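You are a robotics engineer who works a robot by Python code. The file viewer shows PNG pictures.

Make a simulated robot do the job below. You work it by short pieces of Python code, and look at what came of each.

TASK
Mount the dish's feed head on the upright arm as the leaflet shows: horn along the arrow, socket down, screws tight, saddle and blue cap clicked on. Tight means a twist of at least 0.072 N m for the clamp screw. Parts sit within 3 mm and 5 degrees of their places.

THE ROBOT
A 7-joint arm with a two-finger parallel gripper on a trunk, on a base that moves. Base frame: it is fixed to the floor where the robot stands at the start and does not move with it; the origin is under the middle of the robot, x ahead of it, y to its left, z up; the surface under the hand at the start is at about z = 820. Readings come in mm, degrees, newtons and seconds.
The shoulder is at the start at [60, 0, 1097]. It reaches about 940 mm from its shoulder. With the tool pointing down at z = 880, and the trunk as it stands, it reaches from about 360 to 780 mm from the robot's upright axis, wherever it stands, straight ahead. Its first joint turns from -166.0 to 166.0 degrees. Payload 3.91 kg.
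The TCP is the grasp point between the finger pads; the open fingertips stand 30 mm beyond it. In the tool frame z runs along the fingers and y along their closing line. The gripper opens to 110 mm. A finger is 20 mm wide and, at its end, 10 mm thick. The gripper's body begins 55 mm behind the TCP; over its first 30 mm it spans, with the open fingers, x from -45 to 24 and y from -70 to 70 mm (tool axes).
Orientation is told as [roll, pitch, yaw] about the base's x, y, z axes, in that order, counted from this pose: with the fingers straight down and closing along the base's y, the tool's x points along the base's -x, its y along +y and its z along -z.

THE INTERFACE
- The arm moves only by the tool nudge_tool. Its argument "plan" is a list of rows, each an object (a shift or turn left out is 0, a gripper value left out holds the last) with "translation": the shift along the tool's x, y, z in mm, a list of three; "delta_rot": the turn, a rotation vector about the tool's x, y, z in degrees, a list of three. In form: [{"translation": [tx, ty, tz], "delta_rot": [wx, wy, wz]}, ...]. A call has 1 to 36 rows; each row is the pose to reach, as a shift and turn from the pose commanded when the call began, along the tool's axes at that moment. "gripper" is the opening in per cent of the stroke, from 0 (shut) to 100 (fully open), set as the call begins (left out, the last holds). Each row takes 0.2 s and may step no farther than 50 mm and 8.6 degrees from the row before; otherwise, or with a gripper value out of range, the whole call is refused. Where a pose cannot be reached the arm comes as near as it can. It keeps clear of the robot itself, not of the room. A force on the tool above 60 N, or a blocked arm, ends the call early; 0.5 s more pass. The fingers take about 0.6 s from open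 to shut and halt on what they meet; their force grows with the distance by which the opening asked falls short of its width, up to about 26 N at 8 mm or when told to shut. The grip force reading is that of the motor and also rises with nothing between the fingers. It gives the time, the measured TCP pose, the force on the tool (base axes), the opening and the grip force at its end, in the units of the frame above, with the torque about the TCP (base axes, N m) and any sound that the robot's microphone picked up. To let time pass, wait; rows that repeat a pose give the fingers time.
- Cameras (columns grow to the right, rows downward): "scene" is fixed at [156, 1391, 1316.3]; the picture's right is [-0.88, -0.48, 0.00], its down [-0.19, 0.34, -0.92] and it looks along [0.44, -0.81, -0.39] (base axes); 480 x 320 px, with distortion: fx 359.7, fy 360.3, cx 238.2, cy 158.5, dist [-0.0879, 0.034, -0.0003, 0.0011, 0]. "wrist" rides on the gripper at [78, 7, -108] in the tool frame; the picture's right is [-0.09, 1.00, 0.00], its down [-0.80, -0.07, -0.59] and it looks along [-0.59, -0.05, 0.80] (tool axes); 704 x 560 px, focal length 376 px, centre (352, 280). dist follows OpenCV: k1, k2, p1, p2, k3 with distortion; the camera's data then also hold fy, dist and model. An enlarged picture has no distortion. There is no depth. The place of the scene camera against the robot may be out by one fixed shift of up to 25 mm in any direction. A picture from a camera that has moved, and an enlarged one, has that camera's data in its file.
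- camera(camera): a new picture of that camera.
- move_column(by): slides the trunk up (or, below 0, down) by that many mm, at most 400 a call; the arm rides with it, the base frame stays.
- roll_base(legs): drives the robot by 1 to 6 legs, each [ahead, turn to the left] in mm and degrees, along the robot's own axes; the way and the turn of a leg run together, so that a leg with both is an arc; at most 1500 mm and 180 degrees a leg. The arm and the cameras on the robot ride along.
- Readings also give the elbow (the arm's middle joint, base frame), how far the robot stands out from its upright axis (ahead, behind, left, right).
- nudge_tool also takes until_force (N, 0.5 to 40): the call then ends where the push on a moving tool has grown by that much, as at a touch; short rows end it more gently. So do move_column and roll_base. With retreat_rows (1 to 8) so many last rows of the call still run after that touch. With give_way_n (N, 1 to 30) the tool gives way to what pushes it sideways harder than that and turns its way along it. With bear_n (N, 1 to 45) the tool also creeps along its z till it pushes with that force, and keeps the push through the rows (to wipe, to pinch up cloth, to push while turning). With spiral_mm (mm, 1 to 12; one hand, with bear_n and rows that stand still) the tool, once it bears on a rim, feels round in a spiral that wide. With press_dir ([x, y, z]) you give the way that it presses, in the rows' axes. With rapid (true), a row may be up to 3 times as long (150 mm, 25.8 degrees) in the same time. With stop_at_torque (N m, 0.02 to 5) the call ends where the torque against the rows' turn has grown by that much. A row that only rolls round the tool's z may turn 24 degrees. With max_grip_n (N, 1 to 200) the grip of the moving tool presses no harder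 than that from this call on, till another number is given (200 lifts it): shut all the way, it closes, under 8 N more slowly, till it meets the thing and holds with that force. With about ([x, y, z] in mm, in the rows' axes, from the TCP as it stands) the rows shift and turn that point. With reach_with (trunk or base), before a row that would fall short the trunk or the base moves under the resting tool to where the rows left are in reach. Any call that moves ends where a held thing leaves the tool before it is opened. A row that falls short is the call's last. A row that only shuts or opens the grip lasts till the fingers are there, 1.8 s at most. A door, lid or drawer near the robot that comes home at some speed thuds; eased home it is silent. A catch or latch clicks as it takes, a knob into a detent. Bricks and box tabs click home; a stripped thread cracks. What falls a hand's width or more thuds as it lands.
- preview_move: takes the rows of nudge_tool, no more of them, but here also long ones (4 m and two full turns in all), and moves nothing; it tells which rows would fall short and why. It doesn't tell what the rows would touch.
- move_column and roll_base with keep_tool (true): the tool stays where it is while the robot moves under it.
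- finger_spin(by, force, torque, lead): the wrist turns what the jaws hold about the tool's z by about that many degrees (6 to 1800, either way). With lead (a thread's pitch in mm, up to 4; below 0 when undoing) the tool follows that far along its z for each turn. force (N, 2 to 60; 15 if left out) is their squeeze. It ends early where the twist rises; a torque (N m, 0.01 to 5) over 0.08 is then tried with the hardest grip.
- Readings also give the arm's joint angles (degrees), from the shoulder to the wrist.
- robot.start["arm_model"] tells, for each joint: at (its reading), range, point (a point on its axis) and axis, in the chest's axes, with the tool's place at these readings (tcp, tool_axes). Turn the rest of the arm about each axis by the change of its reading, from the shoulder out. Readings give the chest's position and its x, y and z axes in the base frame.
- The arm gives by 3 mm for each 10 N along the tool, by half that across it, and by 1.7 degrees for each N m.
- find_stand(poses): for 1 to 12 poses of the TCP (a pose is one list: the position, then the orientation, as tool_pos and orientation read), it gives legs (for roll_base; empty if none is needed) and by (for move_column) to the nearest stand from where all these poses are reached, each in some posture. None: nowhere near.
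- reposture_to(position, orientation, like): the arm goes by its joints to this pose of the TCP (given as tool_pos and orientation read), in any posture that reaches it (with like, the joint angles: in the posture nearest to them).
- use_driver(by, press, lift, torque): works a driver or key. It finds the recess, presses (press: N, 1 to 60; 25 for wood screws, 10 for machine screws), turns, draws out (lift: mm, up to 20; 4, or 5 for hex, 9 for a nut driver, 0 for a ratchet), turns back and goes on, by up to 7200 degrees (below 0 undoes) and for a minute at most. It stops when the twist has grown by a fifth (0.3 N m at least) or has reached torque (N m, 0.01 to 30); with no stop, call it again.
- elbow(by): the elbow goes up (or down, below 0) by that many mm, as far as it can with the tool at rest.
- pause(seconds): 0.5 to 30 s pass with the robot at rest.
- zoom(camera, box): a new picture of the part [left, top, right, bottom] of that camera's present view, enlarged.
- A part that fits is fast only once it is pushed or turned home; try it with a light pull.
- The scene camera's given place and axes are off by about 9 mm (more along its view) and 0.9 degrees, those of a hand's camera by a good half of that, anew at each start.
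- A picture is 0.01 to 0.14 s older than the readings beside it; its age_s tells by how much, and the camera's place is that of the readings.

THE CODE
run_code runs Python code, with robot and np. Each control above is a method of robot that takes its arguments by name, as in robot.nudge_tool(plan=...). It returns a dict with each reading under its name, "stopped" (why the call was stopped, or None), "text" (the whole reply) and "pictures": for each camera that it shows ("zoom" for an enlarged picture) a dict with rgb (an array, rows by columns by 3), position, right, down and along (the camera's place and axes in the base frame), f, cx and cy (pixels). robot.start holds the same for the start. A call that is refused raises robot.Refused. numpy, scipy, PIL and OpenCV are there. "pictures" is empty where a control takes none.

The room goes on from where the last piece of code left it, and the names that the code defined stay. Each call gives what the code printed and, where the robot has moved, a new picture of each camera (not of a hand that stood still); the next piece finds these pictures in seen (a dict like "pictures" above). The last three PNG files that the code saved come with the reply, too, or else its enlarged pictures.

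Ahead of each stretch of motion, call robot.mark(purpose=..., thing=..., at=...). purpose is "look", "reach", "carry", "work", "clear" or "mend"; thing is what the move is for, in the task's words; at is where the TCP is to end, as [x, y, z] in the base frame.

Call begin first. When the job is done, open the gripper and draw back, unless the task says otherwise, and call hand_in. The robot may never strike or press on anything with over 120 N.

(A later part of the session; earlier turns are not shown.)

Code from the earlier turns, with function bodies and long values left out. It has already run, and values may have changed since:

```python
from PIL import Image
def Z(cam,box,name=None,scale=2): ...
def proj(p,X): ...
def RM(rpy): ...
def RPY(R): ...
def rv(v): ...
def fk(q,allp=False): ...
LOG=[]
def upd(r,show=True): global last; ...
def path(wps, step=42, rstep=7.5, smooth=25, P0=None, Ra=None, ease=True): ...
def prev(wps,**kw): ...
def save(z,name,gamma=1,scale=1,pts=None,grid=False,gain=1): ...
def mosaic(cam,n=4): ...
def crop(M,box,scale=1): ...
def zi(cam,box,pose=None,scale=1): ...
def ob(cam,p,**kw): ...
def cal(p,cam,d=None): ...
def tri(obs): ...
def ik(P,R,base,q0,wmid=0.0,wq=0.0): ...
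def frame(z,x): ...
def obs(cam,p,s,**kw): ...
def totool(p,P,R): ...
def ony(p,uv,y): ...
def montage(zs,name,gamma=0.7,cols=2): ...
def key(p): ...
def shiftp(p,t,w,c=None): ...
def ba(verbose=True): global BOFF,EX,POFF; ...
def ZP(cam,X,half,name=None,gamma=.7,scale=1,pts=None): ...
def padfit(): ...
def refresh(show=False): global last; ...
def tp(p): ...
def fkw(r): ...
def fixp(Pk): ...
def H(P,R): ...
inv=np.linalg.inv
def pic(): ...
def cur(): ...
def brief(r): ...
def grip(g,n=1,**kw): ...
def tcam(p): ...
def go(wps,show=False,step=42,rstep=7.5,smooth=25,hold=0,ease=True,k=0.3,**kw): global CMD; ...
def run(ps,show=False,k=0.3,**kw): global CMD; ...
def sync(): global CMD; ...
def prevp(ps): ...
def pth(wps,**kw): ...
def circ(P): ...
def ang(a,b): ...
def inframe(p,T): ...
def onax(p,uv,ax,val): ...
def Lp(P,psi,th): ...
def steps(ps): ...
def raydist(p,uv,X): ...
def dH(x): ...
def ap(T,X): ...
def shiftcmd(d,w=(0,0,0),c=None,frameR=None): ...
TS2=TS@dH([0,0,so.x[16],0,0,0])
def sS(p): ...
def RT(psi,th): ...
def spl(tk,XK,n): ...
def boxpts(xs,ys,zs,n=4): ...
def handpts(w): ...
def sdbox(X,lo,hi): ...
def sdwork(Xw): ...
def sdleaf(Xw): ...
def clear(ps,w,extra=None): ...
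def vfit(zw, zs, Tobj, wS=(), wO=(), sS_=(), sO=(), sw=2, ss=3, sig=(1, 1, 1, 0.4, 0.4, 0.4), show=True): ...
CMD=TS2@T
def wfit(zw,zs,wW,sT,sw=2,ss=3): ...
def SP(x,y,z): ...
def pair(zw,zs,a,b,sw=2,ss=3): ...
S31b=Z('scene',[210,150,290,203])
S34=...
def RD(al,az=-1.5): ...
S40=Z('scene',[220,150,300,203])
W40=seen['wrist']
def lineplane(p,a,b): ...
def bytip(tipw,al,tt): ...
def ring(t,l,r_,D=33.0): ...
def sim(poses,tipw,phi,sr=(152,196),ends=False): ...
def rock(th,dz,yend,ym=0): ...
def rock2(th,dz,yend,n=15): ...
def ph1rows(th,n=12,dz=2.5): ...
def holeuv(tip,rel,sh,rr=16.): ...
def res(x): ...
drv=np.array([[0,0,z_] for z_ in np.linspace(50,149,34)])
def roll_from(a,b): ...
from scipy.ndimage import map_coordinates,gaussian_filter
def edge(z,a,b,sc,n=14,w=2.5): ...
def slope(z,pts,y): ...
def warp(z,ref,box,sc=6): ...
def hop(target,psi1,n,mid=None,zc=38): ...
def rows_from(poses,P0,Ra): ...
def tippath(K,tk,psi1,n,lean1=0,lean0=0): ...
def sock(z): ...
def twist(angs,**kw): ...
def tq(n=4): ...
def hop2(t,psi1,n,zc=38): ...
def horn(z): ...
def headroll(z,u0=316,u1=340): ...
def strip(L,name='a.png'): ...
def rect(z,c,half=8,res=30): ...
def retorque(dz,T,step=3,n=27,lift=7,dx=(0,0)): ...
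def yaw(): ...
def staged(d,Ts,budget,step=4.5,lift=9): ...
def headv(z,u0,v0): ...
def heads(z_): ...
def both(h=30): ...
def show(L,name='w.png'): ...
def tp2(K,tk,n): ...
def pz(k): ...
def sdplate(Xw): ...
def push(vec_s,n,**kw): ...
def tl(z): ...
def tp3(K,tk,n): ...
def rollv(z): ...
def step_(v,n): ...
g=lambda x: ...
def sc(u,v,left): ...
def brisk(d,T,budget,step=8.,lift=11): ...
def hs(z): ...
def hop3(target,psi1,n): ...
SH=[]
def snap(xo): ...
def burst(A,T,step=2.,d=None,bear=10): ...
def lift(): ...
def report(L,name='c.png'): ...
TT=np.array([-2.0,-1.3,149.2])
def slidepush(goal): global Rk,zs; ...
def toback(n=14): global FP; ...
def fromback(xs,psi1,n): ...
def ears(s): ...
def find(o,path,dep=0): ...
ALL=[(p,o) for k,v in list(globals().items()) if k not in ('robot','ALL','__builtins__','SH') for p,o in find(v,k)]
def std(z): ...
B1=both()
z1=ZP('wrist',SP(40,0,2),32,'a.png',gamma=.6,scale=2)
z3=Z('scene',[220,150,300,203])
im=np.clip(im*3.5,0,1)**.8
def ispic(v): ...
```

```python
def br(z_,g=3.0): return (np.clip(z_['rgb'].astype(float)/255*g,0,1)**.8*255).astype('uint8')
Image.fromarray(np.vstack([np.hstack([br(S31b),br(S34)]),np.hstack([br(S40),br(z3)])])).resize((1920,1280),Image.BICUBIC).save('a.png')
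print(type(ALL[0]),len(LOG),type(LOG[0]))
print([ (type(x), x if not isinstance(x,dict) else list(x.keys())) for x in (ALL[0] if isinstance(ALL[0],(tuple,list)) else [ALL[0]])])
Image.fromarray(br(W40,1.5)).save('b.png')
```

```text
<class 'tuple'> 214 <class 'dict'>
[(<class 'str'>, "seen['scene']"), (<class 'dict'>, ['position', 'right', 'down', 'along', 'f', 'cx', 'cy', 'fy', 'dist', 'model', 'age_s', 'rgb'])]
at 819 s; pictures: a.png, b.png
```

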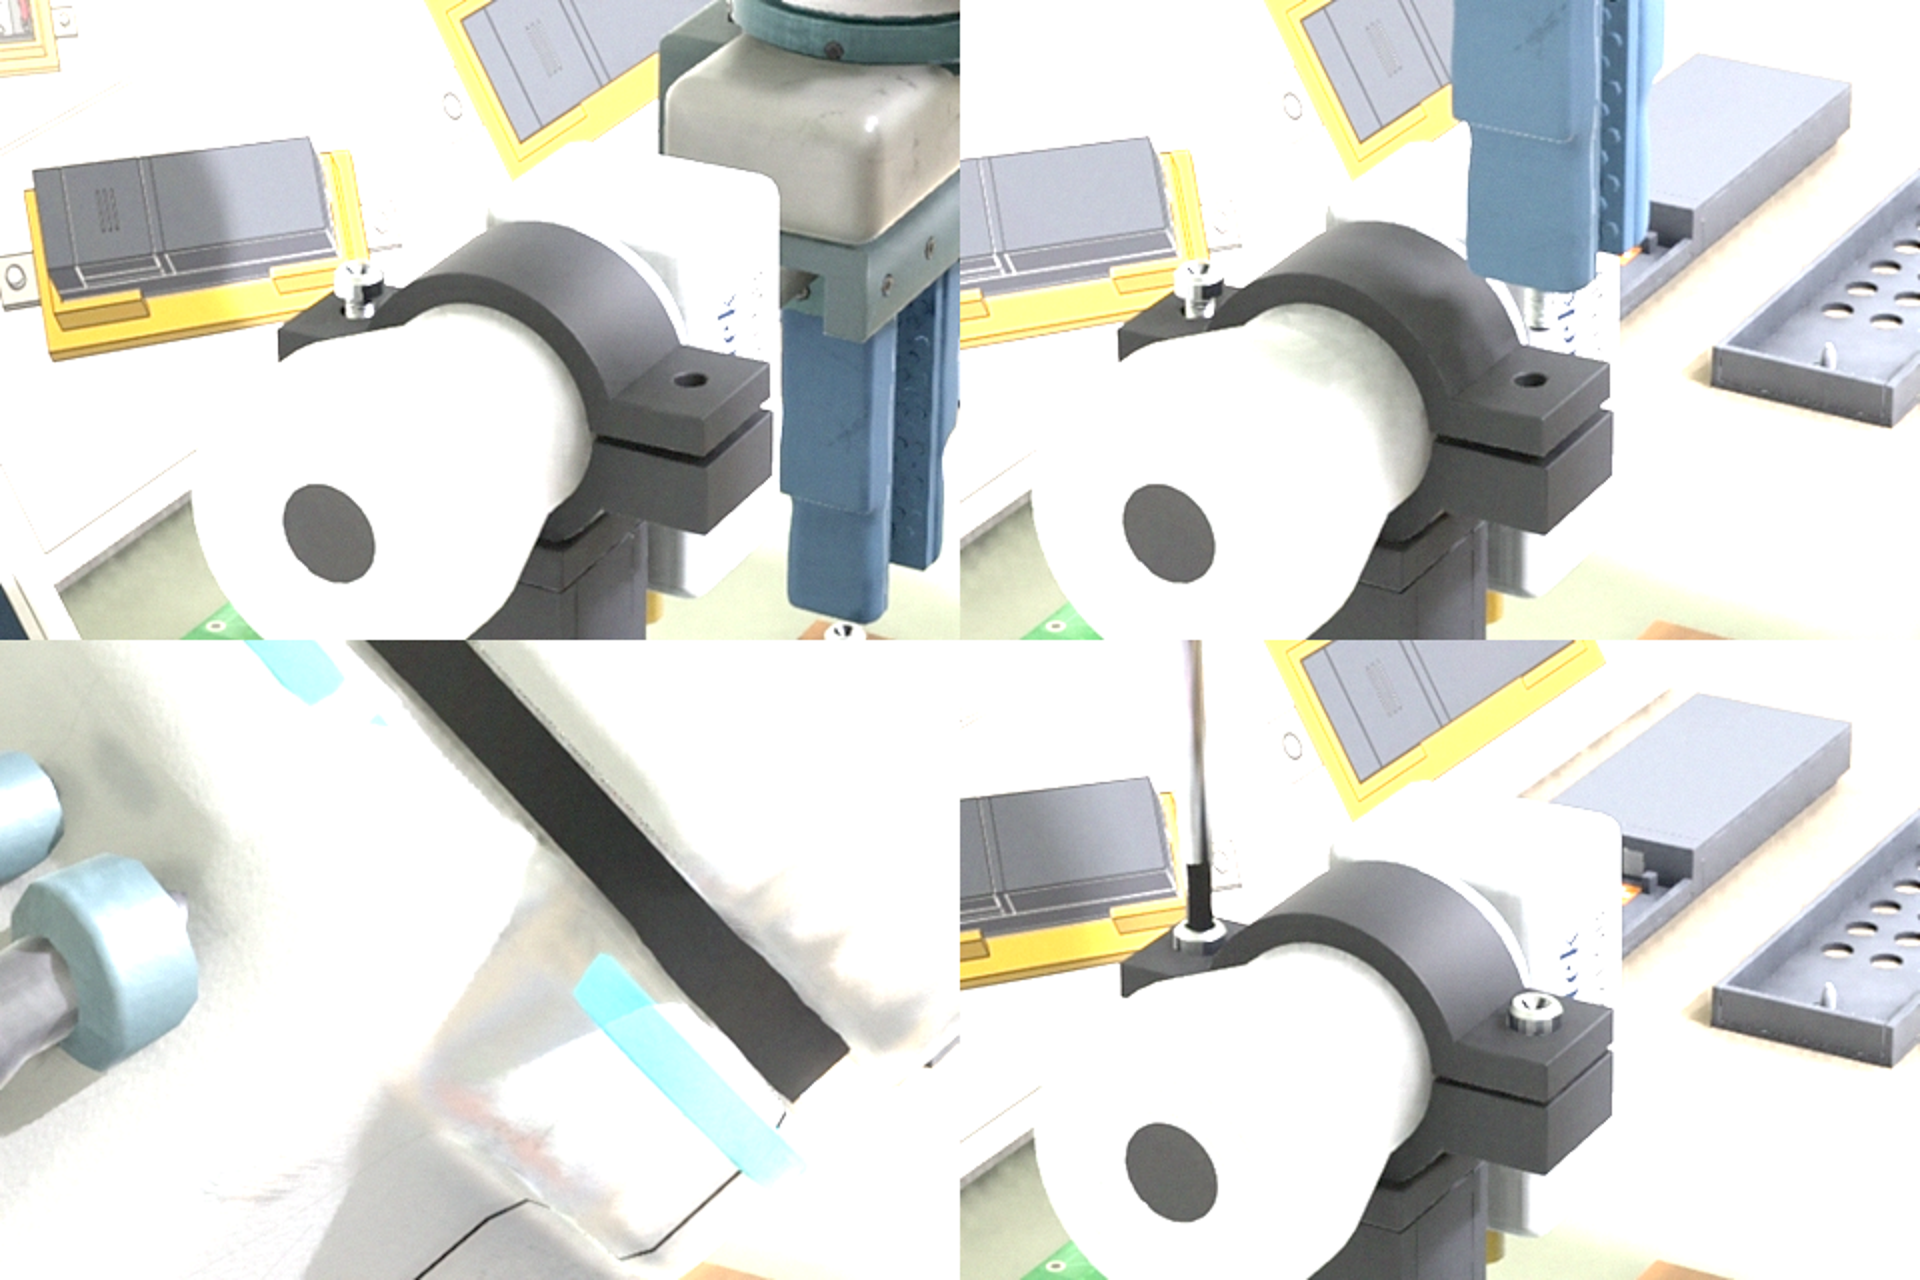

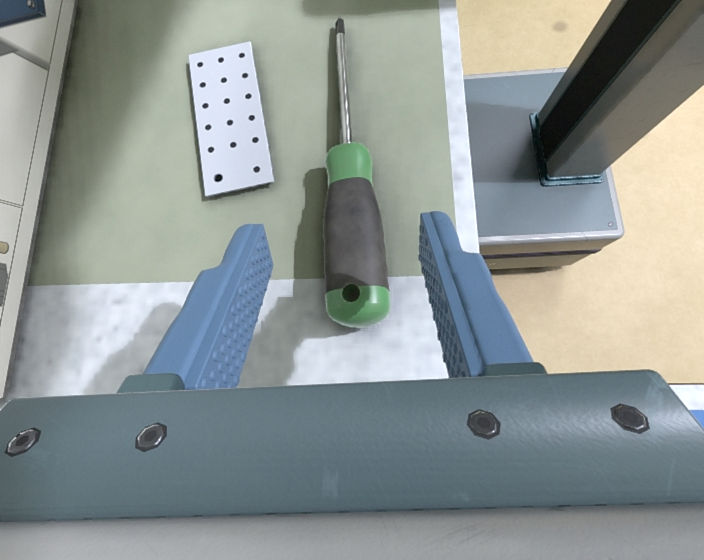

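```python
print(LOG[0].keys())
for i,l in enumerate(LOG):
    tx=l.get('text','')
    extra=[k for k in l if k not in LOG[0]]
    if l.get('t',0)>150 : 
        p=ap(inv(TS2),np.array(l['tool_pos']))
        print(i,l['t'],p.round(1),'yaw',l['orientation'][2],'Fz',l['force'][2],'Tz',l['ft_torque'][2],(l['stopped'] or '')[:40],{k:l[k] for k in extra if k not in('mean force','pictures')} if extra else '')
```

```text
10 540.6 [ 42.8 -32.6  89.4] yaw 86.8 Fz -1.0 Tz 0.02  
111 545.1 [ 32.  -32.9  88.4] yaw 86.6 Fz -0.7 Tz -0.02  
112 548.2 [ 17.3 -38.4 180.2] yaw 86.6 Fz -1.1 Tz 0.0  
113 552.1 [ 13.5 -31.9 173.4] yaw 86.6 Fz 24.7 Tz -0.03  
114 557.1 [ 13.5 -31.8 173.3] yaw 86.5 Fz 25.8 Tz 0.04  {}
115 559.2 [ 28.2  -1.9 162.1] yaw 102.2 Fz -0.8 Tz -0.01  
116 559.9 [ 32.7   0.8 163.5] yaw 102.2 Fz -1.0 Tz -0.01  
117 564.2 [ 33.5   1.3 159.5] yaw 70.3 Fz 1.2 Tz 0.03 stopped in row 12: the torque grew by th {'stopped in row 12': 'the torque grew by the amount asked; the commanded pose is now the measured one'}
118 569.7 [ 35.4   3.6 159.2] yaw 1.9 Fz 0.4 Tz 0.03 stopped in row 16: the torque grew by th {'stopped in row 16': 'the torque grew by the amount asked; the commanded pose is now the measured one'}
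119 570.5 [ 35.3   1.8 169.4] yaw 5.6 Fz -0.6 Tz -0.01  
120 573.6 [ 47.7 -53.8 -11.6] yaw -5.3 Fz -0.9 Tz -0.01  
121 576.3 [ 39.1 -58.   -8.4] yaw -5.4 Fz -3.7 Tz -0.08  
122 579.7 [ 34.1 -57.2 -10.9] yaw -5.3 Fz -4.2 Tz -0.07  
123 583.2 [ 27.    1.7 167. ] yaw 20.0 Fz -0.9 Tz 0.03  
124 584.4 [ 32.7   2.7 164.5] yaw 49.1 Fz -1.0 Tz -0.01  
125 587.0 [ 32.1   2.1 159. ] yaw 38.6 Fz 0.3 Tz -0.01 stopped in row 7: the torque grew by the {'stopped in row 7': 'the torque grew by the amount asked; the commanded pose is now the measured one'}
126 589.7 [ 32.1   2.2 159. ] yaw 17.8 Fz 0.1 Tz -0.02 stopped in row 6: the torque grew by the {'stopped in row 6': 'the torque grew by the amount asked; the commanded pose is now the measured one'}
127 590.6 [ 33.9   2.6 169.2] yaw 21.5 Fz -1.1 Tz 0.0  
128 593.2 [-36.4   1.8 165.2] yaw 46.2 Fz -0.3 Tz -0.01  
129 595.3 [-34.2   1.7 157.9] yaw 34.9 Fz 0.5 Tz 0.03 stopped in row 8: the torque grew by the {'stopped in row 8': 'the torque grew by the amount asked; the commanded pose is now the measured one'}
130 598.9 [-33.7   1.6 157.8] yaw 6.3 Fz -0.1 Tz 0.0 stopped in row 7: the torque grew by the {'stopped in row 7': 'the torque grew by the amount asked; the commanded pose is now the measured one'}
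131 599.6 [-34.1   1.8 168.9] yaw 10.4 Fz -1.0 Tz 0.01  
132 602.6 [-65.6 -31.2 188.3] yaw 86.5 Fz -0.7 Tz 0.01  
133 605.3 [-65.4 -31.4  -1.6] yaw 86.3 Fz -1.0 Tz 0.01  
134 607.5 [-56.3 -36.6 -13. ] yaw 86.8 Fz -0.6 Tz 0.04  
135 609.6 [-55.3 -35.6 -14.7] yaw 86.7 Fz -0.3 Tz -0.08  
136 614.8 [-50.5 -34.7 -15.3] yaw 86.7 Fz -0.4 Tz -0.01  
137 620.1 [ 34.1   3.3 165.1] yaw 15.6 Fz -0.3 Tz -0.03  
138 623.5 [ 43.6 -54.1  -5.3] yaw -6.0 Fz -0.8 Tz -0.02  
139 625.0 [ 39.2 -54.5  -6. ] yaw -6.1 Fz -2.6 Tz 0.01  
140 625.5 [ 39.  -54.5  -6. ] yaw -6.1 Fz -0.5 Tz -0.01  
141 626.0 [ 39.4 -54.9  -6.4] yaw -6.1 Fz -0.7 Tz -0.06  
142 626.8 [ 38.  -55.7  -6.1] yaw -6.3 Fz -1.0 Tz -0.05  
143 627.3 [ 37.6 -55.7  -6.2] yaw -6.3 Fz -0.4 Tz -0.1  
144 627.8 [ 37.6 -55.5  -5.4] yaw -6.2 Fz -1.8 Tz -0.09  
145 628.3 [ 37.4 -55.   -5.7] yaw -6.2 Fz -1.7 Tz -0.08  
146 628.8 [ 37.3 -55.8  -4.5] yaw -6.2 Fz -2.4 Tz -0.12  
147 629.4 [ 36.7 -55.4  -6.5] yaw -6.2 Fz -4.6 Tz -0.12  
148 629.9 [ 35.9 -56.7  -6. ] yaw -6.2 Fz -4.8 Tz -0.13  
149 631.1 [ 38.6 -56.   -1.6] yaw -6.0 Fz -1.8 Tz -0.02  
150 634.8 [ 30.8   2.2 166. ] yaw 16.7 Fz -0.1 Tz -0.02  
151 642.5 [ 35.2  -0.5 159.1] yaw -127.3 Fz 9.9 Tz -0.02  
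152 643.3 [ 34.5  -0.9 163.8] yaw -123.2 Fz -0.9 Tz -0.01  
153 650.5 [-33.1  -0.5 165.1] yaw 95.2 Fz -1.2 Tz 0.02  
154 655.2 [-30.    2.2 157.3] yaw -120.4 Fz 7.3 Tz 0.03  
155 656.1 [-30.2   0.3 164.7] yaw -116.6 Fz -0.4 Tz -0.02  
156 659.5 [-33.3   2.9 167.1] yaw 6.1 Fz -0.4 Tz 0.02  
157 663.2 [-31.8   0.8 158.1] yaw -77.5 Fz 0.5 Tz 0.01 stopped in row 17: the torque grew by th {'stopped in row 17': 'the torque grew by the amount asked; the commanded pose is now the measured one'}
158 664.1 [-30.9   2.5 169.5] yaw -74.8 Fz -0.7 Tz 0.01  
159 668.3 [-20.4 -84.4  25.8] yaw -79.7 Fz -2.0 Tz -0.02  
160 670.3 [-17.4 -77.7  27.6] yaw -79.8 Fz -0.1 Tz -0.05  
161 671.3 [-20.  -76.5  27.2] yaw -80.0 Fz -2.5 Tz -0.17  
162 672.1 [-19.8 -76.   27.2] yaw -79.9 Fz -0.2 Tz -0.11  
163 673.0 [-19.  -74.1  27.1] yaw -80.1 Fz -0.4 Tz -0.16  
164 674.0 [-19.  -72.2  26.3] yaw -80.1 Fz -0.1 Tz -0.25  
165 675.0 [-20.1 -82.6  30.7] yaw -79.5 Fz -1.5 Tz 0.01  
166 678.7 [-32.9   1.7 166.2] yaw 5.9 Fz -1.1 Tz 0.02  
167 684.0 [-30.3   0.4 157.3] yaw -84.6 Fz 0.6 Tz -0.03 stopped in row 24: the torque grew by th {'stopped in row 24': 'the torque grew by the amount asked; the commanded pose is now the measured one'}
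168 684.8 [-29.1   0.8 168. ] yaw -81.4 Fz 0.3 Tz 0.02  
169 691.7 [ 34.1  -1.8 166.8] yaw 162.1 Fz -0.8 Tz -0.03  
170 699.1 [ 35.    0.2 158. ] yaw -134.0 Fz 5.9 Tz 0.0  
171 700.0 [ 35.   -0.1 166.7] yaw -131.2 Fz -0.5 Tz -0.01  
172 704.2 [ 33.5   0.  166.1] yaw 138.9 Fz -0.6 Tz -0.03  
173 707.5 [ 33.   -0.5 158.5] yaw 119.1 Fz 7.6 Tz -0.01  
174 710.0 [ 31.6   0.9 158. ] yaw 99.2 Fz 9.6 Tz 0.03  
175 712.6 [ 31.4   0.7 158.7] yaw 79.1 Fz 7.0 Tz 0.02  
176 714.9 [ 32.1   0.  158.7] yaw 70.2 Fz 0.1 Tz 0.04 stopped in row 6: the torque grew by the {'stopped in row 6': 'the torque grew by the amount asked; the commanded pose is now the measured one'}
177 716.1 [ 31.3   1.3 159.1] yaw 68.9 Fz 1.2 Tz 0.19 stopped in row 3: the torque grew by the {'stopped in row 3': 'the torque grew by the amount asked; the commanded pose is now the measured one'}
178 717.2 [ 30.8   1.1 163.7] yaw 71.6 Fz -0.8 Tz -0.02  
179 720.1 [ 32.4   1.6 160.1] yaw 68.6 Fz 0.5 Tz 0.06 stopped in row 7: the torque grew by the {'stopped in row 7': 'the torque grew by the amount asked; the commanded pose is now the measured one'}
180 721.4 [ 32.4   2.  160.1] yaw 68.4 Fz -0.2 Tz 0.0 stopped in row 2: the torque grew by the {'stopped in row 2': 'the torque grew by the amount asked; the commanded pose is now the measured one'}
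181 722.5 [ 32.2   2.2 162.8] yaw 71.0 Fz -0.7 Tz 0.0  
182 726.1 [-34.7  -2.2 164.9] yaw 73.5 Fz -1.0 Tz -0.04  
183 731.8 [-35.   -0.6 158.3] yaw 29.3 Fz 10.9 Tz 0.05  
184 735.6 [-35.8   0.5 157.9] yaw -0.8 Fz 7.9 Tz 0.0  
185 736.7 [-33.9  -0.4 163.2] yaw 2.4 Fz -1.4 Tz -0.01  
186 739.9 [-19.7 -82.9  26.6] yaw -79.9 Fz -0.7 Tz 0.0  
187 741.2 [-20.6 -76.8  27.5] yaw -80.1 Fz -1.8 Tz -0.07  
188 742.2 [-21.4 -75.   28.1] yaw -80.3 Fz 0.7 Tz -0.15  
189 743.2 [-21.7 -75.2  26.2] yaw -80.3 Fz -2.9 Tz -0.18  
190 744.2 [-21.6 -71.9  26.7] yaw -80.4 Fz -3.7 Tz -0.23  
191 745.2 [-21.  -81.2  30.3] yaw -79.9 Fz -1.5 Tz 0.02  
192 750.0 [ 31.2  -0.3 165.6] yaw 47.8 Fz -1.8 Tz 0.05  
193 753.7 [ 31.4  -0.3 158.7] yaw 27.8 Fz 8.8 Tz 0.01  
194 756.5 [ 31.2  -0.1 158.7] yaw 8.1 Fz 7.6 Tz 0.01  
195 759.3 [ 30.7   1.7 158.8] yaw -11.8 Fz 7.2 Tz -0.02  
196 762.2 [ 32.    2.3 157.1] yaw -32.1 Fz 8.9 Tz 0.0  
197 764.9 [ 32.4   2.3 157.4] yaw -51.9 Fz 10.8 Tz -0.02  
198 767.7 [ 32.8   1.8 159.3] yaw -72.3 Fz 10.0 Tz -0.02  
199 770.5 [ 34.    3.1 158.3] yaw -92.0 Fz 9.8 Tz 0.0  
200 771.8 [ 34.    0.1 162.1] yaw -89.0 Fz -1.3 Tz 0.01  
201 776.9 [ 33.4   2.5 157. ] yaw -112.3 Fz -0.4 Tz 0.15 stopped in row 18: the torque grew by th {'stopped in row 18': 'the torque grew by the amount asked; the commanded pose is now the measured one'}
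202 778.0 [ 34.3   0.2 165.8] yaw -109.4 Fz -0.8 Tz 0.02  
203 781.6 [-30.1   2.6 165.4] yaw -107.0 Fz -0.4 Tz -0.02  
204 785.2 [-32.5   3.9 158.6] yaw -83.2 Fz 10.3 Tz 0.0  
205 788.1 [-29.3   2.3 158.3] yaw -106.8 Fz 11.1 Tz 0.03  
206 789.6 [-31.1   2.3 158.2] yaw -116.8 Fz 10.7 Tz 0.04  
207 791.3 [-31.8   2.4 158.3] yaw -126.9 Fz 10.0 Tz 0.0  
208 792.4 [-31.1   1.2 162.6] yaw -123.9 Fz -1.4 Tz 0.02  
209 796.3 [-34.    3.8 158.2] yaw -44.0 Fz 8.0 Tz -0.02  
210 797.2 [-32.4   4.  164.6] yaw -45.8 Fz -0.9 Tz 0.02  
211 800.8 [ 31.8   1.5 167.1] yaw 64.9 Fz -0.5 Tz 0.0  
212 808.4 [ 29.9   2.1 159.4] yaw 0.8 Fz 6.6 Tz 0.01  
213 811.7 [ 30.4   2.9 158.9] yaw -22.2 Fz -0.3 Tz 0.16 stopped in row 13: the torque grew by th {'stopped in row 13': 'the torque grew by the amount asked; the commanded pose is now the measured one'}
at 819 s; pictures: none, as the robot has not moved
```

```python
for i,l in enumerate(LOG[:110]):
    extra=[k for k in l if k not in LOG[0] and not k.startswith('stopped') and k not in('mean force','pictures')]
    p=ap(inv(TS2),np.array(l['tool_pos']))
    if i>45: print(i,l['t'],p.round(1),'yaw',l['orientation'][2],'Fz',l['force'][2],'Tz',l['ft_torque'][2],(l['stopped'] or '')[:30],{k:l[k] for k in extra} if extra else '')
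```

```text
46 121.8 [-34.1   0.9  55.9] yaw -2.8 Fz 1.0 Tz -0.01  
47 122.3 [-35.7   1.5  54.1] yaw -2.8 Fz -0.2 Tz -0.02  
48 124.2 [-37.6   1.6  44.3] yaw -2.8 Fz 0.0 Tz -0.01  
49 125.8 [-37.    0.7  39.8] yaw -2.8 Fz 0.1 Tz -0.05  
50 126.4 [-37.    0.9  39.7] yaw -2.8 Fz -0.4 Tz -0.03  
51 127.5 [-44.1  15.6 100.4] yaw 1.4 Fz -0.9 Tz -0.01  
52 131.3 [-68.4 314.7 -69.7] yaw 89.0 Fz 0.5 Tz -0.02  
53 134.1 [ -71.9  302.2 -127.4] yaw 89.1 Fz 0.4 Tz -0.01  
54 135.4 [ -71.4  302.5 -127.1] yaw 89.1 Fz 0.9 Tz -0.04  
55 139.2 [-60.  182.9  41.1] yaw 89.7 Fz -0.8 Tz -0.02  
56 141.1 [-59.9 181.7  29.8] yaw 89.7 Fz 2.1 Tz -0.01 stopped in row 7: the force on 
57 144.2 [-61.4 184.9  16.2] yaw 89.3 Fz 2.8 Tz 0.0  
58 147.6 [-61.  183.6  -0.9] yaw 89.4 Fz -0.7 Tz 0.0  
59 150.5 [-56.9 137.4  -4.6] yaw 89.9 Fz -0.7 Tz 0.01  
60 153.3 [-41.7 123.4  -1.6] yaw 90.0 Fz 2.7 Tz 0.01  
61 154.3 [-42.1 121.3  -4.6] yaw 89.8 Fz -1.0 Tz 0.01 stopped in row 2: the force on 
62 156.8 [-42.2 126.4 -19.4] yaw 90.0 Fz 8.6 Tz 0.01  
63 157.3 [-42.1 126.5 -19.4] yaw 90.1 Fz 10.8 Tz -0.07  
64 161.1 [ 33.6  -2.  172.2] yaw 89.6 Fz -0.9 Tz 0.02  
65 162.0 [ 32.    3.5 169. ] yaw 89.5 Fz -0.7 Tz 0.0  
66 162.6 [ 34.5   1.  168.9] yaw 89.5 Fz -1.0 Tz 0.0  
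67 225.1 [ 33.3   1.  166.2] yaw 170.4 Fz -0.7 Tz 0.04  {'turned': 553.0}
68 232.4 [-33.8   3.3 171.1] yaw 86.3 Fz -0.5 Tz 0.03  
69 233.0 [-32.3   2.4 168.3] yaw 86.3 Fz -0.7 Tz 0.02  
70 295.6 [-33.3   2.  164.7] yaw 167.1 Fz -0.9 Tz -0.03  {'turned': 553.0}
71 303.1 [-41.3 -34.   89.9] yaw 86.6 Fz -0.3 Tz -0.02  
72 304.5 [-33.6 -31.7  90.6] yaw 86.5 Fz -0.8 Tz 0.03  
73 307.4 [-31.9   1.1 170.3] yaw 86.5 Fz -0.6 Tz -0.03  
74 360.1 [-33.8   1.6 157.4] yaw -111.0 Fz 0.3 Tz -0.01 the twist has grown {'turned': 986.0}
75 370.9 [-34.2   1.4 157.4] yaw -123.6 Fz 1.1 Tz -0.01 stopped in row 11: the torque  
76 371.6 [-34.1   1.5 157.4] yaw -123.7 Fz 0.3 Tz 0.03  
77 372.2 [-34.1   1.5 157.4] yaw -123.7 Fz 0.3 Tz 0.07  
78 372.7 [-34.1   1.5 157.4] yaw -123.7 Fz 0.0 Tz 0.0  
79 381.3 [ 32.8   1.2 167.7] yaw 77.9 Fz -0.4 Tz -0.02  
80 383.3 [ 33.    1.2 167.8] yaw 77.8 Fz -0.3 Tz 0.01  
81 385.3 [ 33.    1.2 167.7] yaw 77.8 Fz -1.7 Tz -0.01  
82 388.3 [ 1.7 80.1 23.7] yaw 87.2 Fz -1.6 Tz 0.0  
83 389.7 [ 0.3 78.7 22.8] yaw 87.1 Fz -3.2 Tz -0.07  
84 390.8 [ 0.2 78.3 22.8] yaw 87.0 Fz -3.7 Tz -0.06  
85 392.8 [-0.1 78.3 23.4] yaw 87.1 Fz -2.3 Tz -0.07  
86 399.0 [-0.3 76.4 23.2] yaw 87.0 Fz -3.3 Tz -0.15  
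87 404.0 [ 0.1 74.6 23. ] yaw 87.0 Fz -4.4 Tz -0.12  
88 407.5 [ 33.4  -3.5 168.6] yaw 78.3 Fz -1.0 Tz 0.0  
89 408.6 [ 33.4  -0.2 167.3] yaw 77.9 Fz -1.2 Tz -0.01  
90 475.0 [ 31.6  -0.6 158.2] yaw 170.0 Fz 0.7 Tz 0.04 the twist has grown {'turned': 534.0}
91 476.0 [ 30.8   0.8 165.7] yaw 170.0 Fz -0.6 Tz 0.01  
92 478.6 [ 30.9   0.6 165.5] yaw 170.0 Fz -1.0 Tz -0.01  
93 480.1 [ 30.9   0.6 165.5] yaw 170.0 Fz -0.9 Tz 0.0  
94 483.0 [ 32.6  -0.6 164.6] yaw -90.9 Fz -1.1 Tz 0.0  
95 485.4 [ 35.   -1.2 158.7] yaw -103.2 Fz -0.3 Tz 0.04 stopped in row 10: the torque  
96 486.5 [ 34.5  -1.5 166.3] yaw -97.2 Fz -0.8 Tz -0.01  
97 490.7 [-31.4   1.6 164.9] yaw -13.2 Fz -1.0 Tz -0.03  
98 497.4 [-33.1  -1.1 159.2] yaw -93.8 Fz 8.8 Tz 0.03  
99 498.7 [-33.4  -2.2 163.1] yaw -87.9 Fz -1.1 Tz -0.01  
100 504.5 [-30.8   4.6 164.8] yaw 43.2 Fz -0.7 Tz 0.02  
101 512.9 [-31.   -1.3 158.6] yaw -82.1 Fz 0.3 Tz 0.01 stopped in row 34: the torque  
102 514.0 [-30.7  -0.9 158.6] yaw -89.1 Fz -0.4 Tz 0.0 stopped in row 4: the torque g 
103 515.9 [-31.3  -1.1 158.6] yaw -106.4 Fz 0.2 Tz 0.04 stopped in row 5: the torque g 
104 517.0 [-31.8  -1.9 167.9] yaw -102.2 Fz -0.9 Tz -0.01  
105 518.0 [-31.5  -1.7 167.5] yaw -102.2 Fz -1.5 Tz -0.02  
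106 521.1 [  2.5 -75.9  29.6] yaw -93.6 Fz 0.0 Tz -0.01  
107 525.2 [ -2.  -70.   31.2] yaw -93.7 Fz 0.5 Tz 0.08  
108 531.4 [ -2.5 -66.4  30.4] yaw -93.6 Fz -0.1 Tz 0.07  
109 534.7 [ -0.3 -66.5  30.4] yaw -93.6 Fz 0.5 Tz 0.12
at 819 s; pictures: none, as the robot has not moved
```

```python
for i in (67,70,74,90): print(i,LOG[i].get('text','')[:700],'\n')
from PIL import ImageDraw
tiles=[];seen_id=set()
for nm,p in ALL:
    if not np.allclose(p['position'],[156,1391,1316.3],atol=1) or p['f']<600 or id(p['rgb']) in seen_id or nm.startswith('SH'): continue
    seen_id.add(id(p['rgb']))
    c_=sS(p);g=np.arange(-22,22,.2);xs,zs_=np.meshgrid(g,-g[20:-20])
    D=np.dstack([-xs-33,np.full_like(xs,12.5),zs_+5])-c_['position']
    u=c_['cx']+c_['f']*(D@c_['right'])/(D@c_['along']);v=c_['cy']+c_['f']*(D@c_['down'])/(D@c_['along'])
    if u.mean()<0 or u.mean()>480 or v.mean()<0 or v.mean()>320: continue
    im=np.dstack([map_coordinates(br(p)[...,k].astype(float),[v-.5,u-.5],order=1) for k in range(3)]).astype('uint8')
    I=Image.fromarray(im);ImageDraw.Draw(I).text((2,2),nm,fill=(255,0,0));tiles.append((nm,np.array(I)))
print([t[0] for t in tiles])
i0=[t[0] for t in tiles].index('S22');T_=[t[1] for t in tiles[i0:]];T_+=[0*T_[0]]*(-len(T_)%7)
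Image.fromarray(np.vstack([np.hstack(T_[i:i+7]) for i in range(0,len(T_),7)])).save('a.png')
```

```text
67 t: 225.1
tool_pos: [507.2, 772.4, 1144.9]
orientation: [-0.3, -0.7, 170.4]
force: [0.9, 0.1, -0.7]
ft_torque: [0.0, 0.02, 0.04]
width: 31.2
grip_force: 24.7
joint angles: [-93.0, 28.8, -90.4, 125.0, 34.1, 60.7, 171.5]
elbow: [197.2, 849.1, 1496.6]
trunk travel left (down, up): [-610.0, 0.0]
robot x, y, heading: [107.8, 664.5, -2.4]
stands out: [502.0, 257.0, 277.0, 258.0]
chest position: [105.0, 665.9, 1165.1]
chest axes: [[0.9994, -0.0342, 0.0], [0.0342, 0.9994, -0.0001], [0.0, 0.0001, 1.0]]
turned: 553.0 

70 t: 295.6
tool_pos: [440.8, 777.2, 1143.4]
orientation: [0.0, -0.6, 167.1]
force: [-0.5, 1.1, -0.9]
ft_torque: [0.03, -0.02, -0.03]
width: 31.2
grip_force: 24.8
joint angles: [-91.3, 74.1, -117.8, 134.9, 58.7, 97.6, 141.4]
elbow: [200.7, 1023.4, 1286.1]
trunk travel left (down, up): [-610.0, 0.0]
robot x, y, heading: [107.8, 664.5, -2.4]
stands out: [435.0, 257.0, 442.0, 258.0]
chest position: [105.1, 666.1, 1165.6]
chest axes: [[0.9994, -0.0343, -0.0001], [0.0343, 0.9994, -0.0003], [0.0001, 0.0003, 1.0]]
turned: 553.0 

74 t: 360.1
tool_pos: [440.2, 776.8, 1136.1]
orientation: [0.6, -0.3, -111.0]
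force: [-0.4, 0.0, 0.3]
ft_torque: [-0.05, 0.05, -0.01]
width: 31.2
grip_force: 25.2
joint angles: [-101.2, 56.8, -110.8, 136.1, 52.5, 78.4, 71.6]
elbow: [150.7, 975.3, 1383.3]
trunk travel left (down, up): [-611.0, -1.0]
robot x, y, heading: [107.8, 664.5, -2.4]
stands out: [390.0, 257.0, 397.0, 258.0]
chest position: [105.6, 667.5, 1164.5]
chest axes: [[0.9994, -0.0342, 0.0002], [0.0342, 0.9994, 0.0001], [-0.0002, 0.0, 1.0]]
turned: 986.0
stopped: the twist has grown 

90 t: 475.0
tool_pos: [505.4, 770.9, 1136.9]
orientation: [-0.3, -0.3, 170.0]
force: [0.7, -0.8, 0.7]
ft_torque: [0.02, 0.04, 0.04]
width: 31.7
grip_force: 25.9
joint angles: [-92.9, 30.5, -90.5, 126.2, 36.3, 60.0, 170.1]
elbow: [201.1, 854.5, 1491.7]
trunk travel left (down, up): [-610.0, 0.0]
robot x, y, heading: [107.8, 664.5, -2.4]
stands out: [498.0, 257.0, 277.0, 258.0]
chest position: [104.2, 667.0, 1163.5]
chest axes: [[0.9994, -0.0342, 0.0004], [0.0342, 0.9994, 0.0002], [-0.0004, -0.0002, 1.0]]
turned: 534.0
stopped: the twist has grown 

['ZS1', 'SA', 'SB', 'SC', 'SD', 'SE', 'SF', 'SG', 'zt', 'b', 'S8', 'S9', 'S10', 'S13', 'S13b', 'S14', 'S15', 'S16', 'S17', 'S20', 'S21', 'S22', 'S23', 'S24', 'S25', 'S26', 'S27', 'S28', 'S29', 'S30', 'S31', 'S31b', 'S32', 'S34', 'S35', 'S36', 'S37', 'S38', 'S39', 'S40', 'S43', 'S44', 'zs', 'zs3', 'zp', 'seq[0]', 'seq[1]', 'seq[2]', 'SI', 'SJ', 'SK', 'zs0', 'zsA']
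at 819 s; pictures: a.png
```

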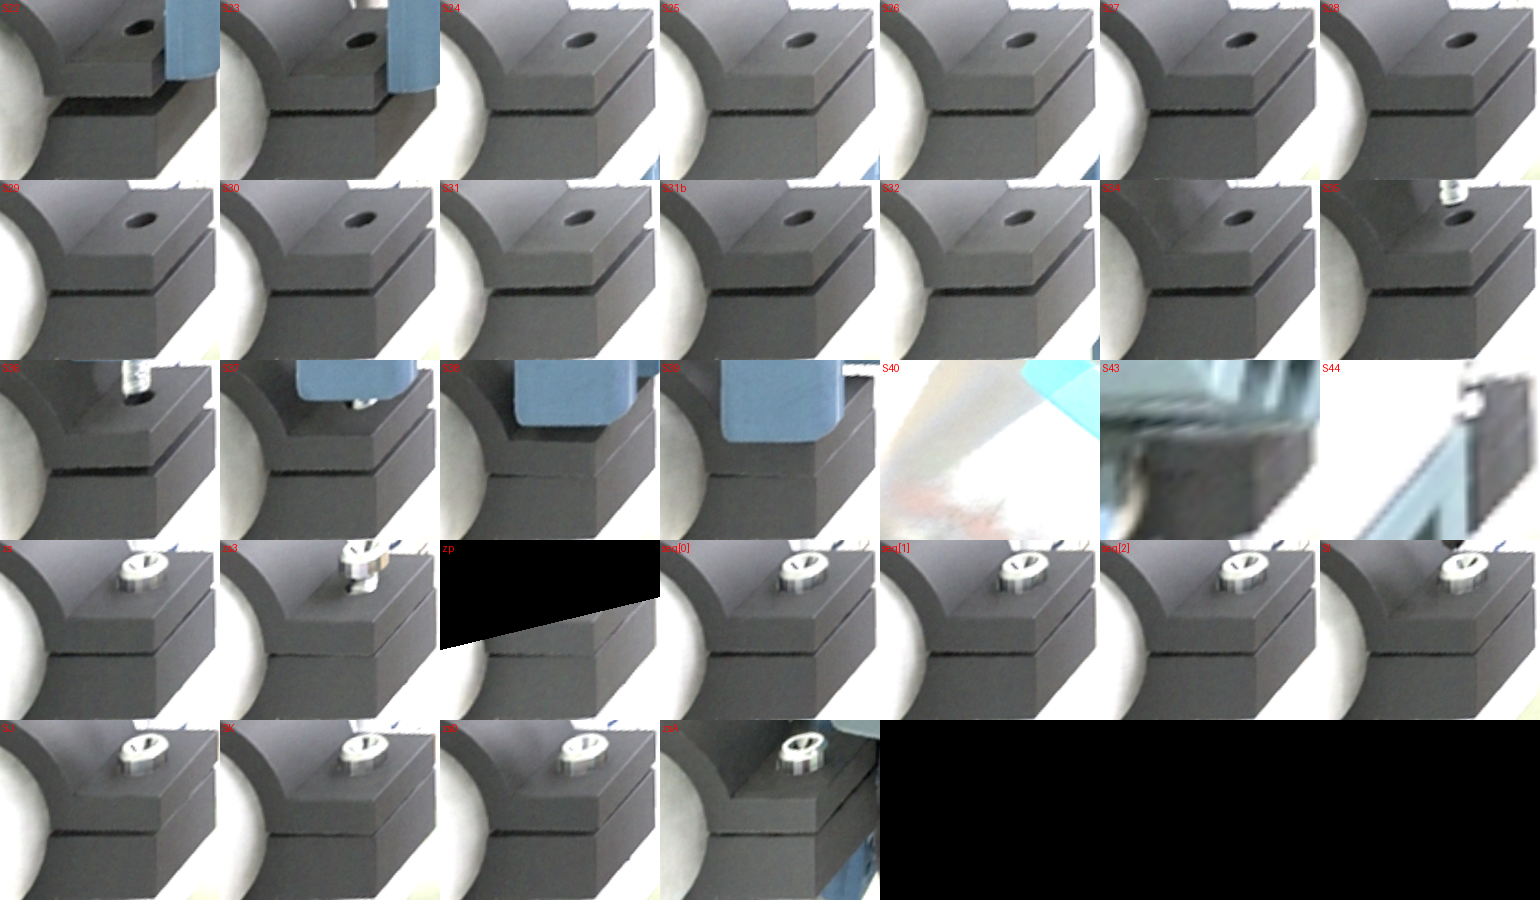

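```python
robot.mark(purpose='mend',thing='clamp screw',at=[float(v) for v in SP(-33,0,166)])
r=lift();brief(r)
ps=hop([-33,0,16.5],48,15)
a=clear(ps,33.2,drv);print(a[:,0].round(1),steps(ps));pr=prevp(ps)
assert 'every row' in pr['text']
r=run(ps)
zw=ZP('wrist',ap(H(*cur()),TT),30,'a.png',scale=2);zs=Z('scene',[220,150,300,203],'b.png',3)
print(headroll(zs),hs(zs),heads(zs))
B2=both();show([B1,B2])
```

```text
t 820.0 pos [ 504.29  774.95 1143.05] ori [  12.17   -0.13 -109.23] F [0.0, -0.3, -1.3] T [0.01, 0.0, -0.02] w 32.9 g 26.1 stop None {}
clearance work/leaflet/table [  9.71 167.54 175.37] [ 0  0 14]
[ 9.7 11.1 13.3 15.2 17.1 17.2 17.2 17.2 17.2 16.5 13.5 11.4 10.2  9.8  9.7] (np.float64(10.40659790265488), np.float64(8.0312044342043))
15 every row is in reach
t 823.5 pos [ 444.87  775.03 1145.62] ori [ 12.23  -0.09 138.7 ] F [0.1, 0.8, -0.7] T [-0.01, -0.01, -0.01] w 32.9 g 25.7 stop None {}
  q [-4.1, -13.9, 15.4, 110.1, 3.6, 83.5, 148.4] elbow [110.8, 671.1, 1353.4] chest z 976.8
roll 1.16  slide -0.24 [ 0.03 -0.97] near 70.58 far 57.93
at 823 s; pictures: scene, wrist, a.png, b.png, w.png
```

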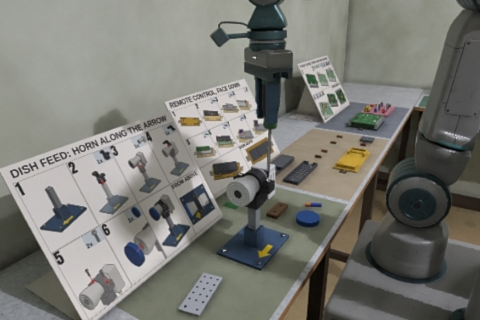

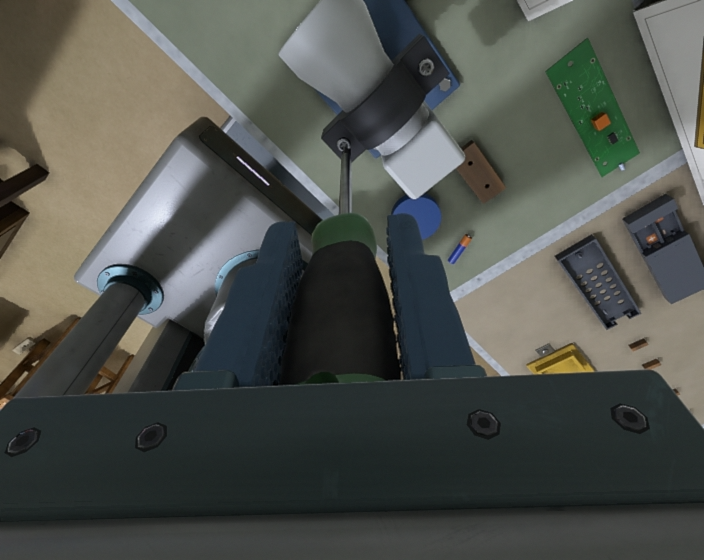

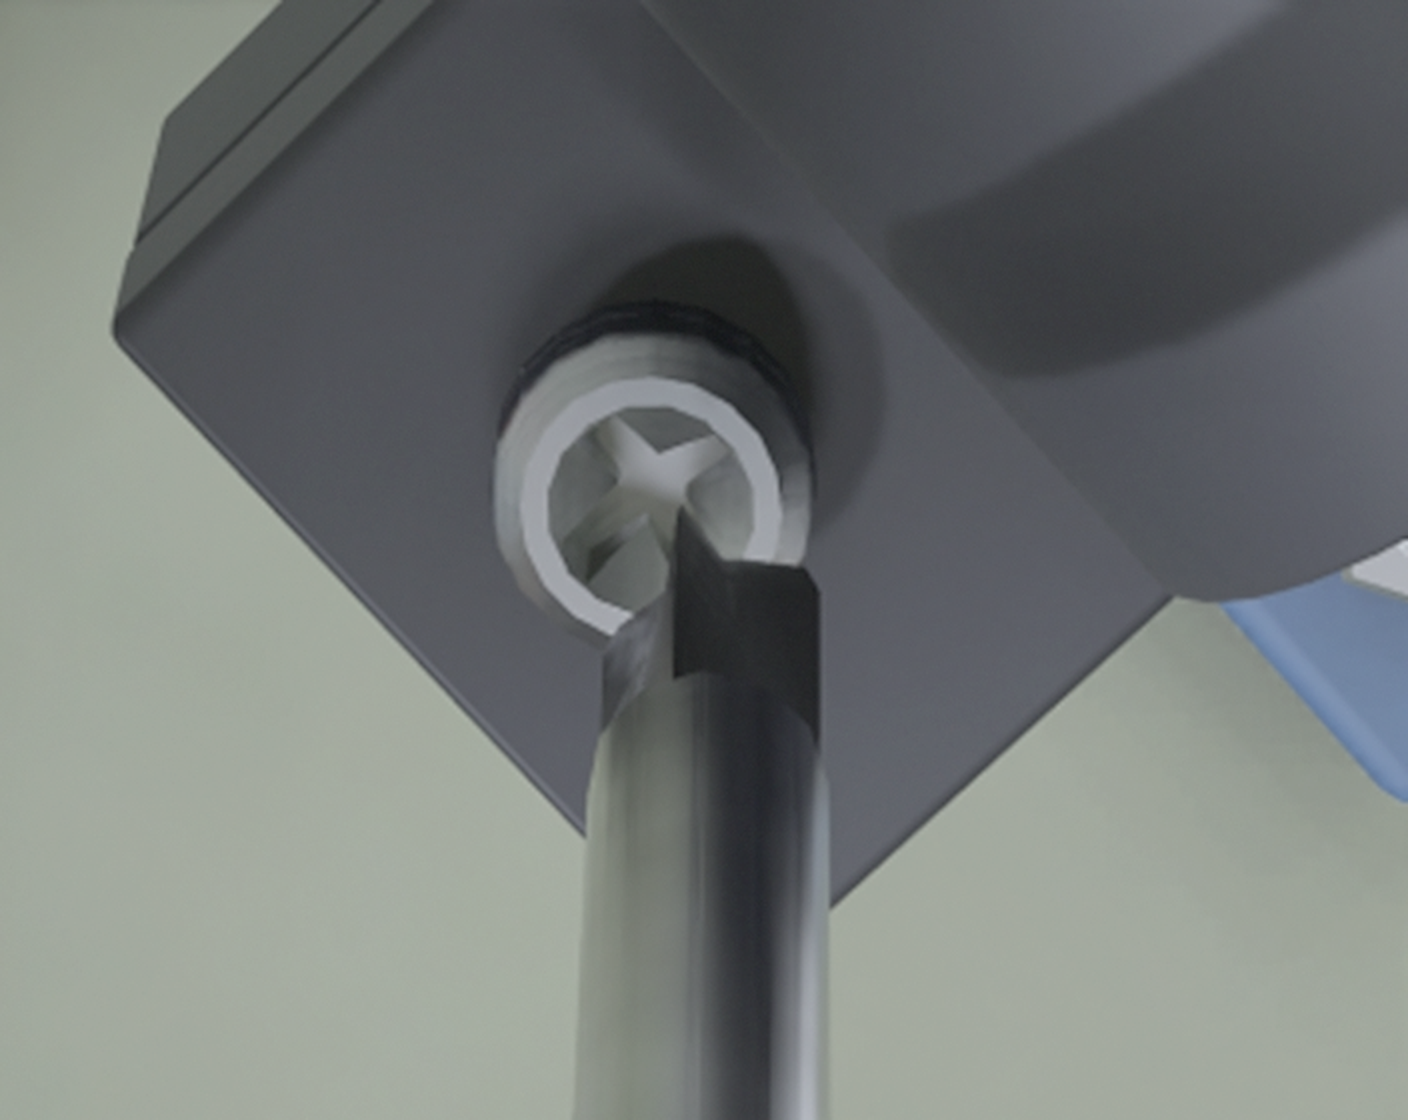

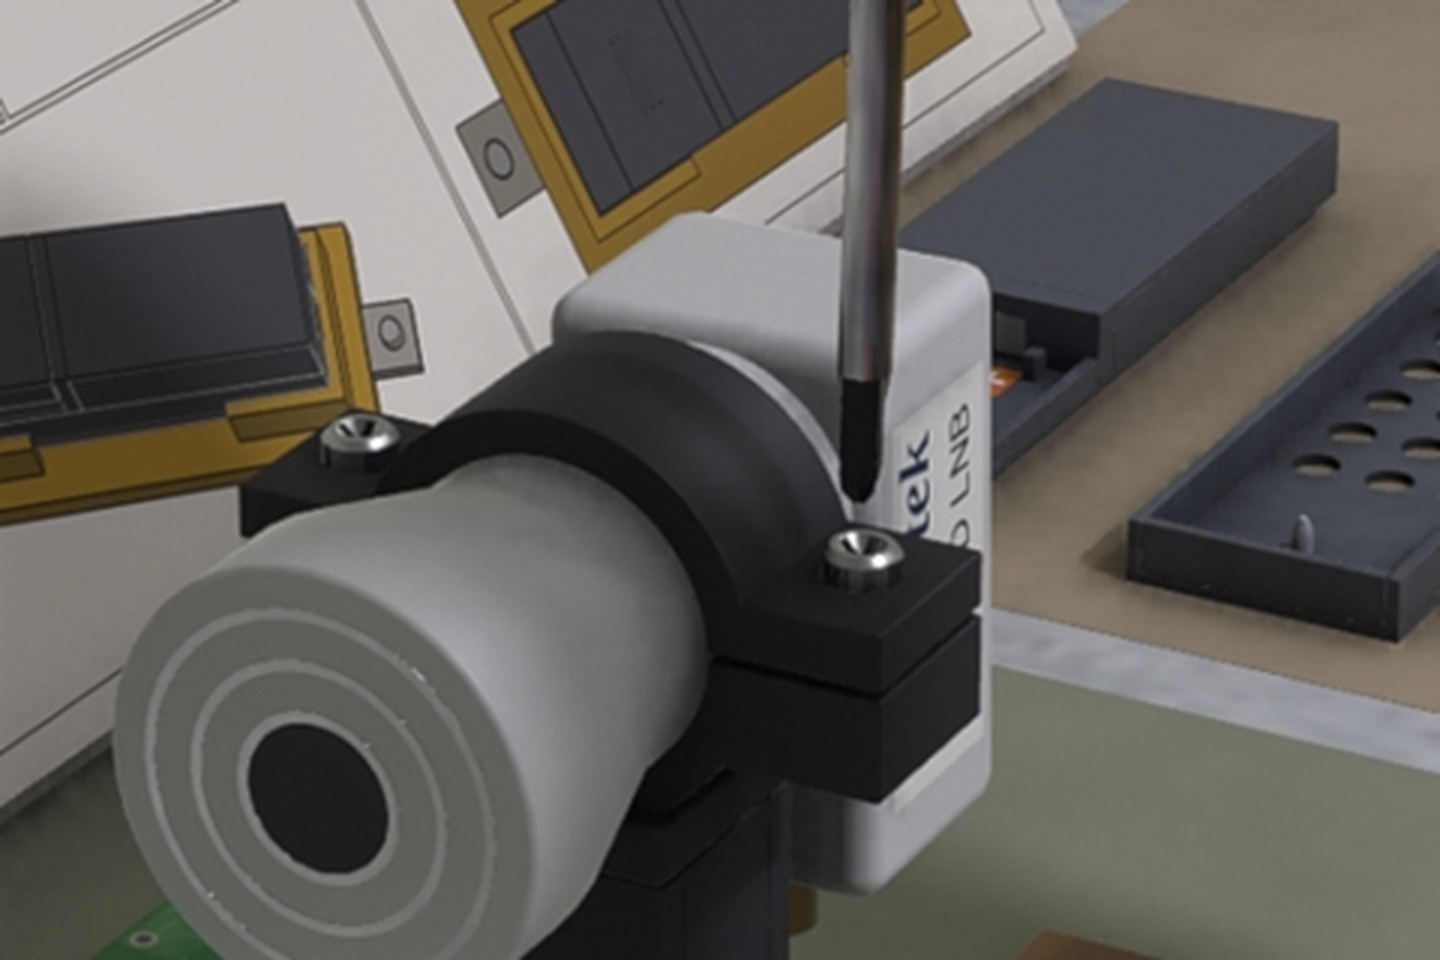

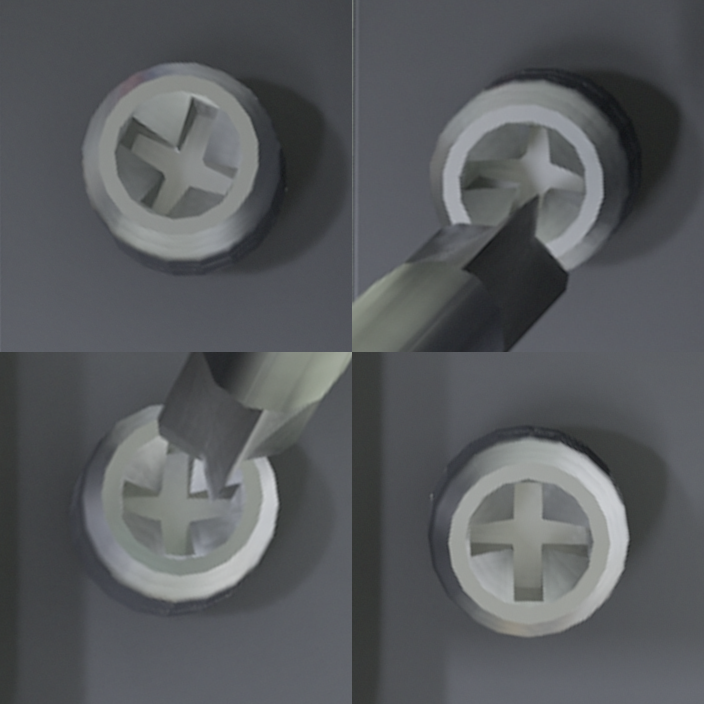

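```python
Xh=pair(zw,zs,(650,510),(863,545))[0];Xt=pair(zw,zs,(712,578),(858,502))[0];print(Xh,Xt,ap(inv(TS2),ap(H(*cur()),TT)))
def stroke(d,A,a0=0.,step=15.,bear=6,T=None):
    # A, a0: degrees about tool z (+ = tighten)
    base=[float(d[0]),float(d[1]),float(d[2]+3)]
    rows=[dict(translation=[base[0],base[1],base[2]*t],delta_rot=[0,0,float(a0*u)]) for t,u in ((.2,.6),(.65,1),(1,1))]
    n=int(np.ceil(abs(A)/step))+1;w=np.ones(n);w[[0,-1]]=.5;w=np.cumsum(w)/w.sum()
    rows+=[dict(translation=base,delta_rot=[0,0,float(a0+A*u)]) for u in w]
    kw=dict(stop_at_torque=T) if T else {}
    r=upd(robot.nudge_tool(plan=rows,about=[float(v) for v in TT],bear_n=bear,**kw),False)
    print('stroke t',r['t'],'tip',ap(inv(TS2),ap(H(*cur()),TT)),'psi %.1f'%(yaw()%360),r['force'],r['ft_torque'],r['stopped'],r.get('heard'),'q7',r['joint angles'][6]);return r
d=CMD[:3,:3].T@TS2[:3,:3]@(Xh-Xt);print(d)
robot.mark(purpose='mend',thing='clamp screw',at=[float(v) for v in SP(-33,0,160)])
n0=len(SH)
r=stroke(d,-295,a0=-12);snap(33)
zw=ZP('wrist',ap(H(*cur()),TT),30,'a.png',scale=1)
report(SH[n0:]);Image.fromarray(br(SH[-1][3],2.2)).resize((1440,960),Image.BICUBIC).save('b.png')
```

```text
[-33.18  -0.31  11.97] [-31.97  -1.73  16.51] [-31.76  -1.15  17.76]
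[ 0.36 -1.83  4.54]
stroke t 828.8 tip [-32.93   0.29   9.17] psi 355.3 [0.9, -2.3, 4.9] [-0.1, -0.06, -0.01] None None q7 -146.6
828.8 175.2 roll 0.79  slide 0.20 [-0.21 -1.42] near 69.98 far 57.92
at 829 s; pictures: scene, wrist, a.png, c.png, b.png
```

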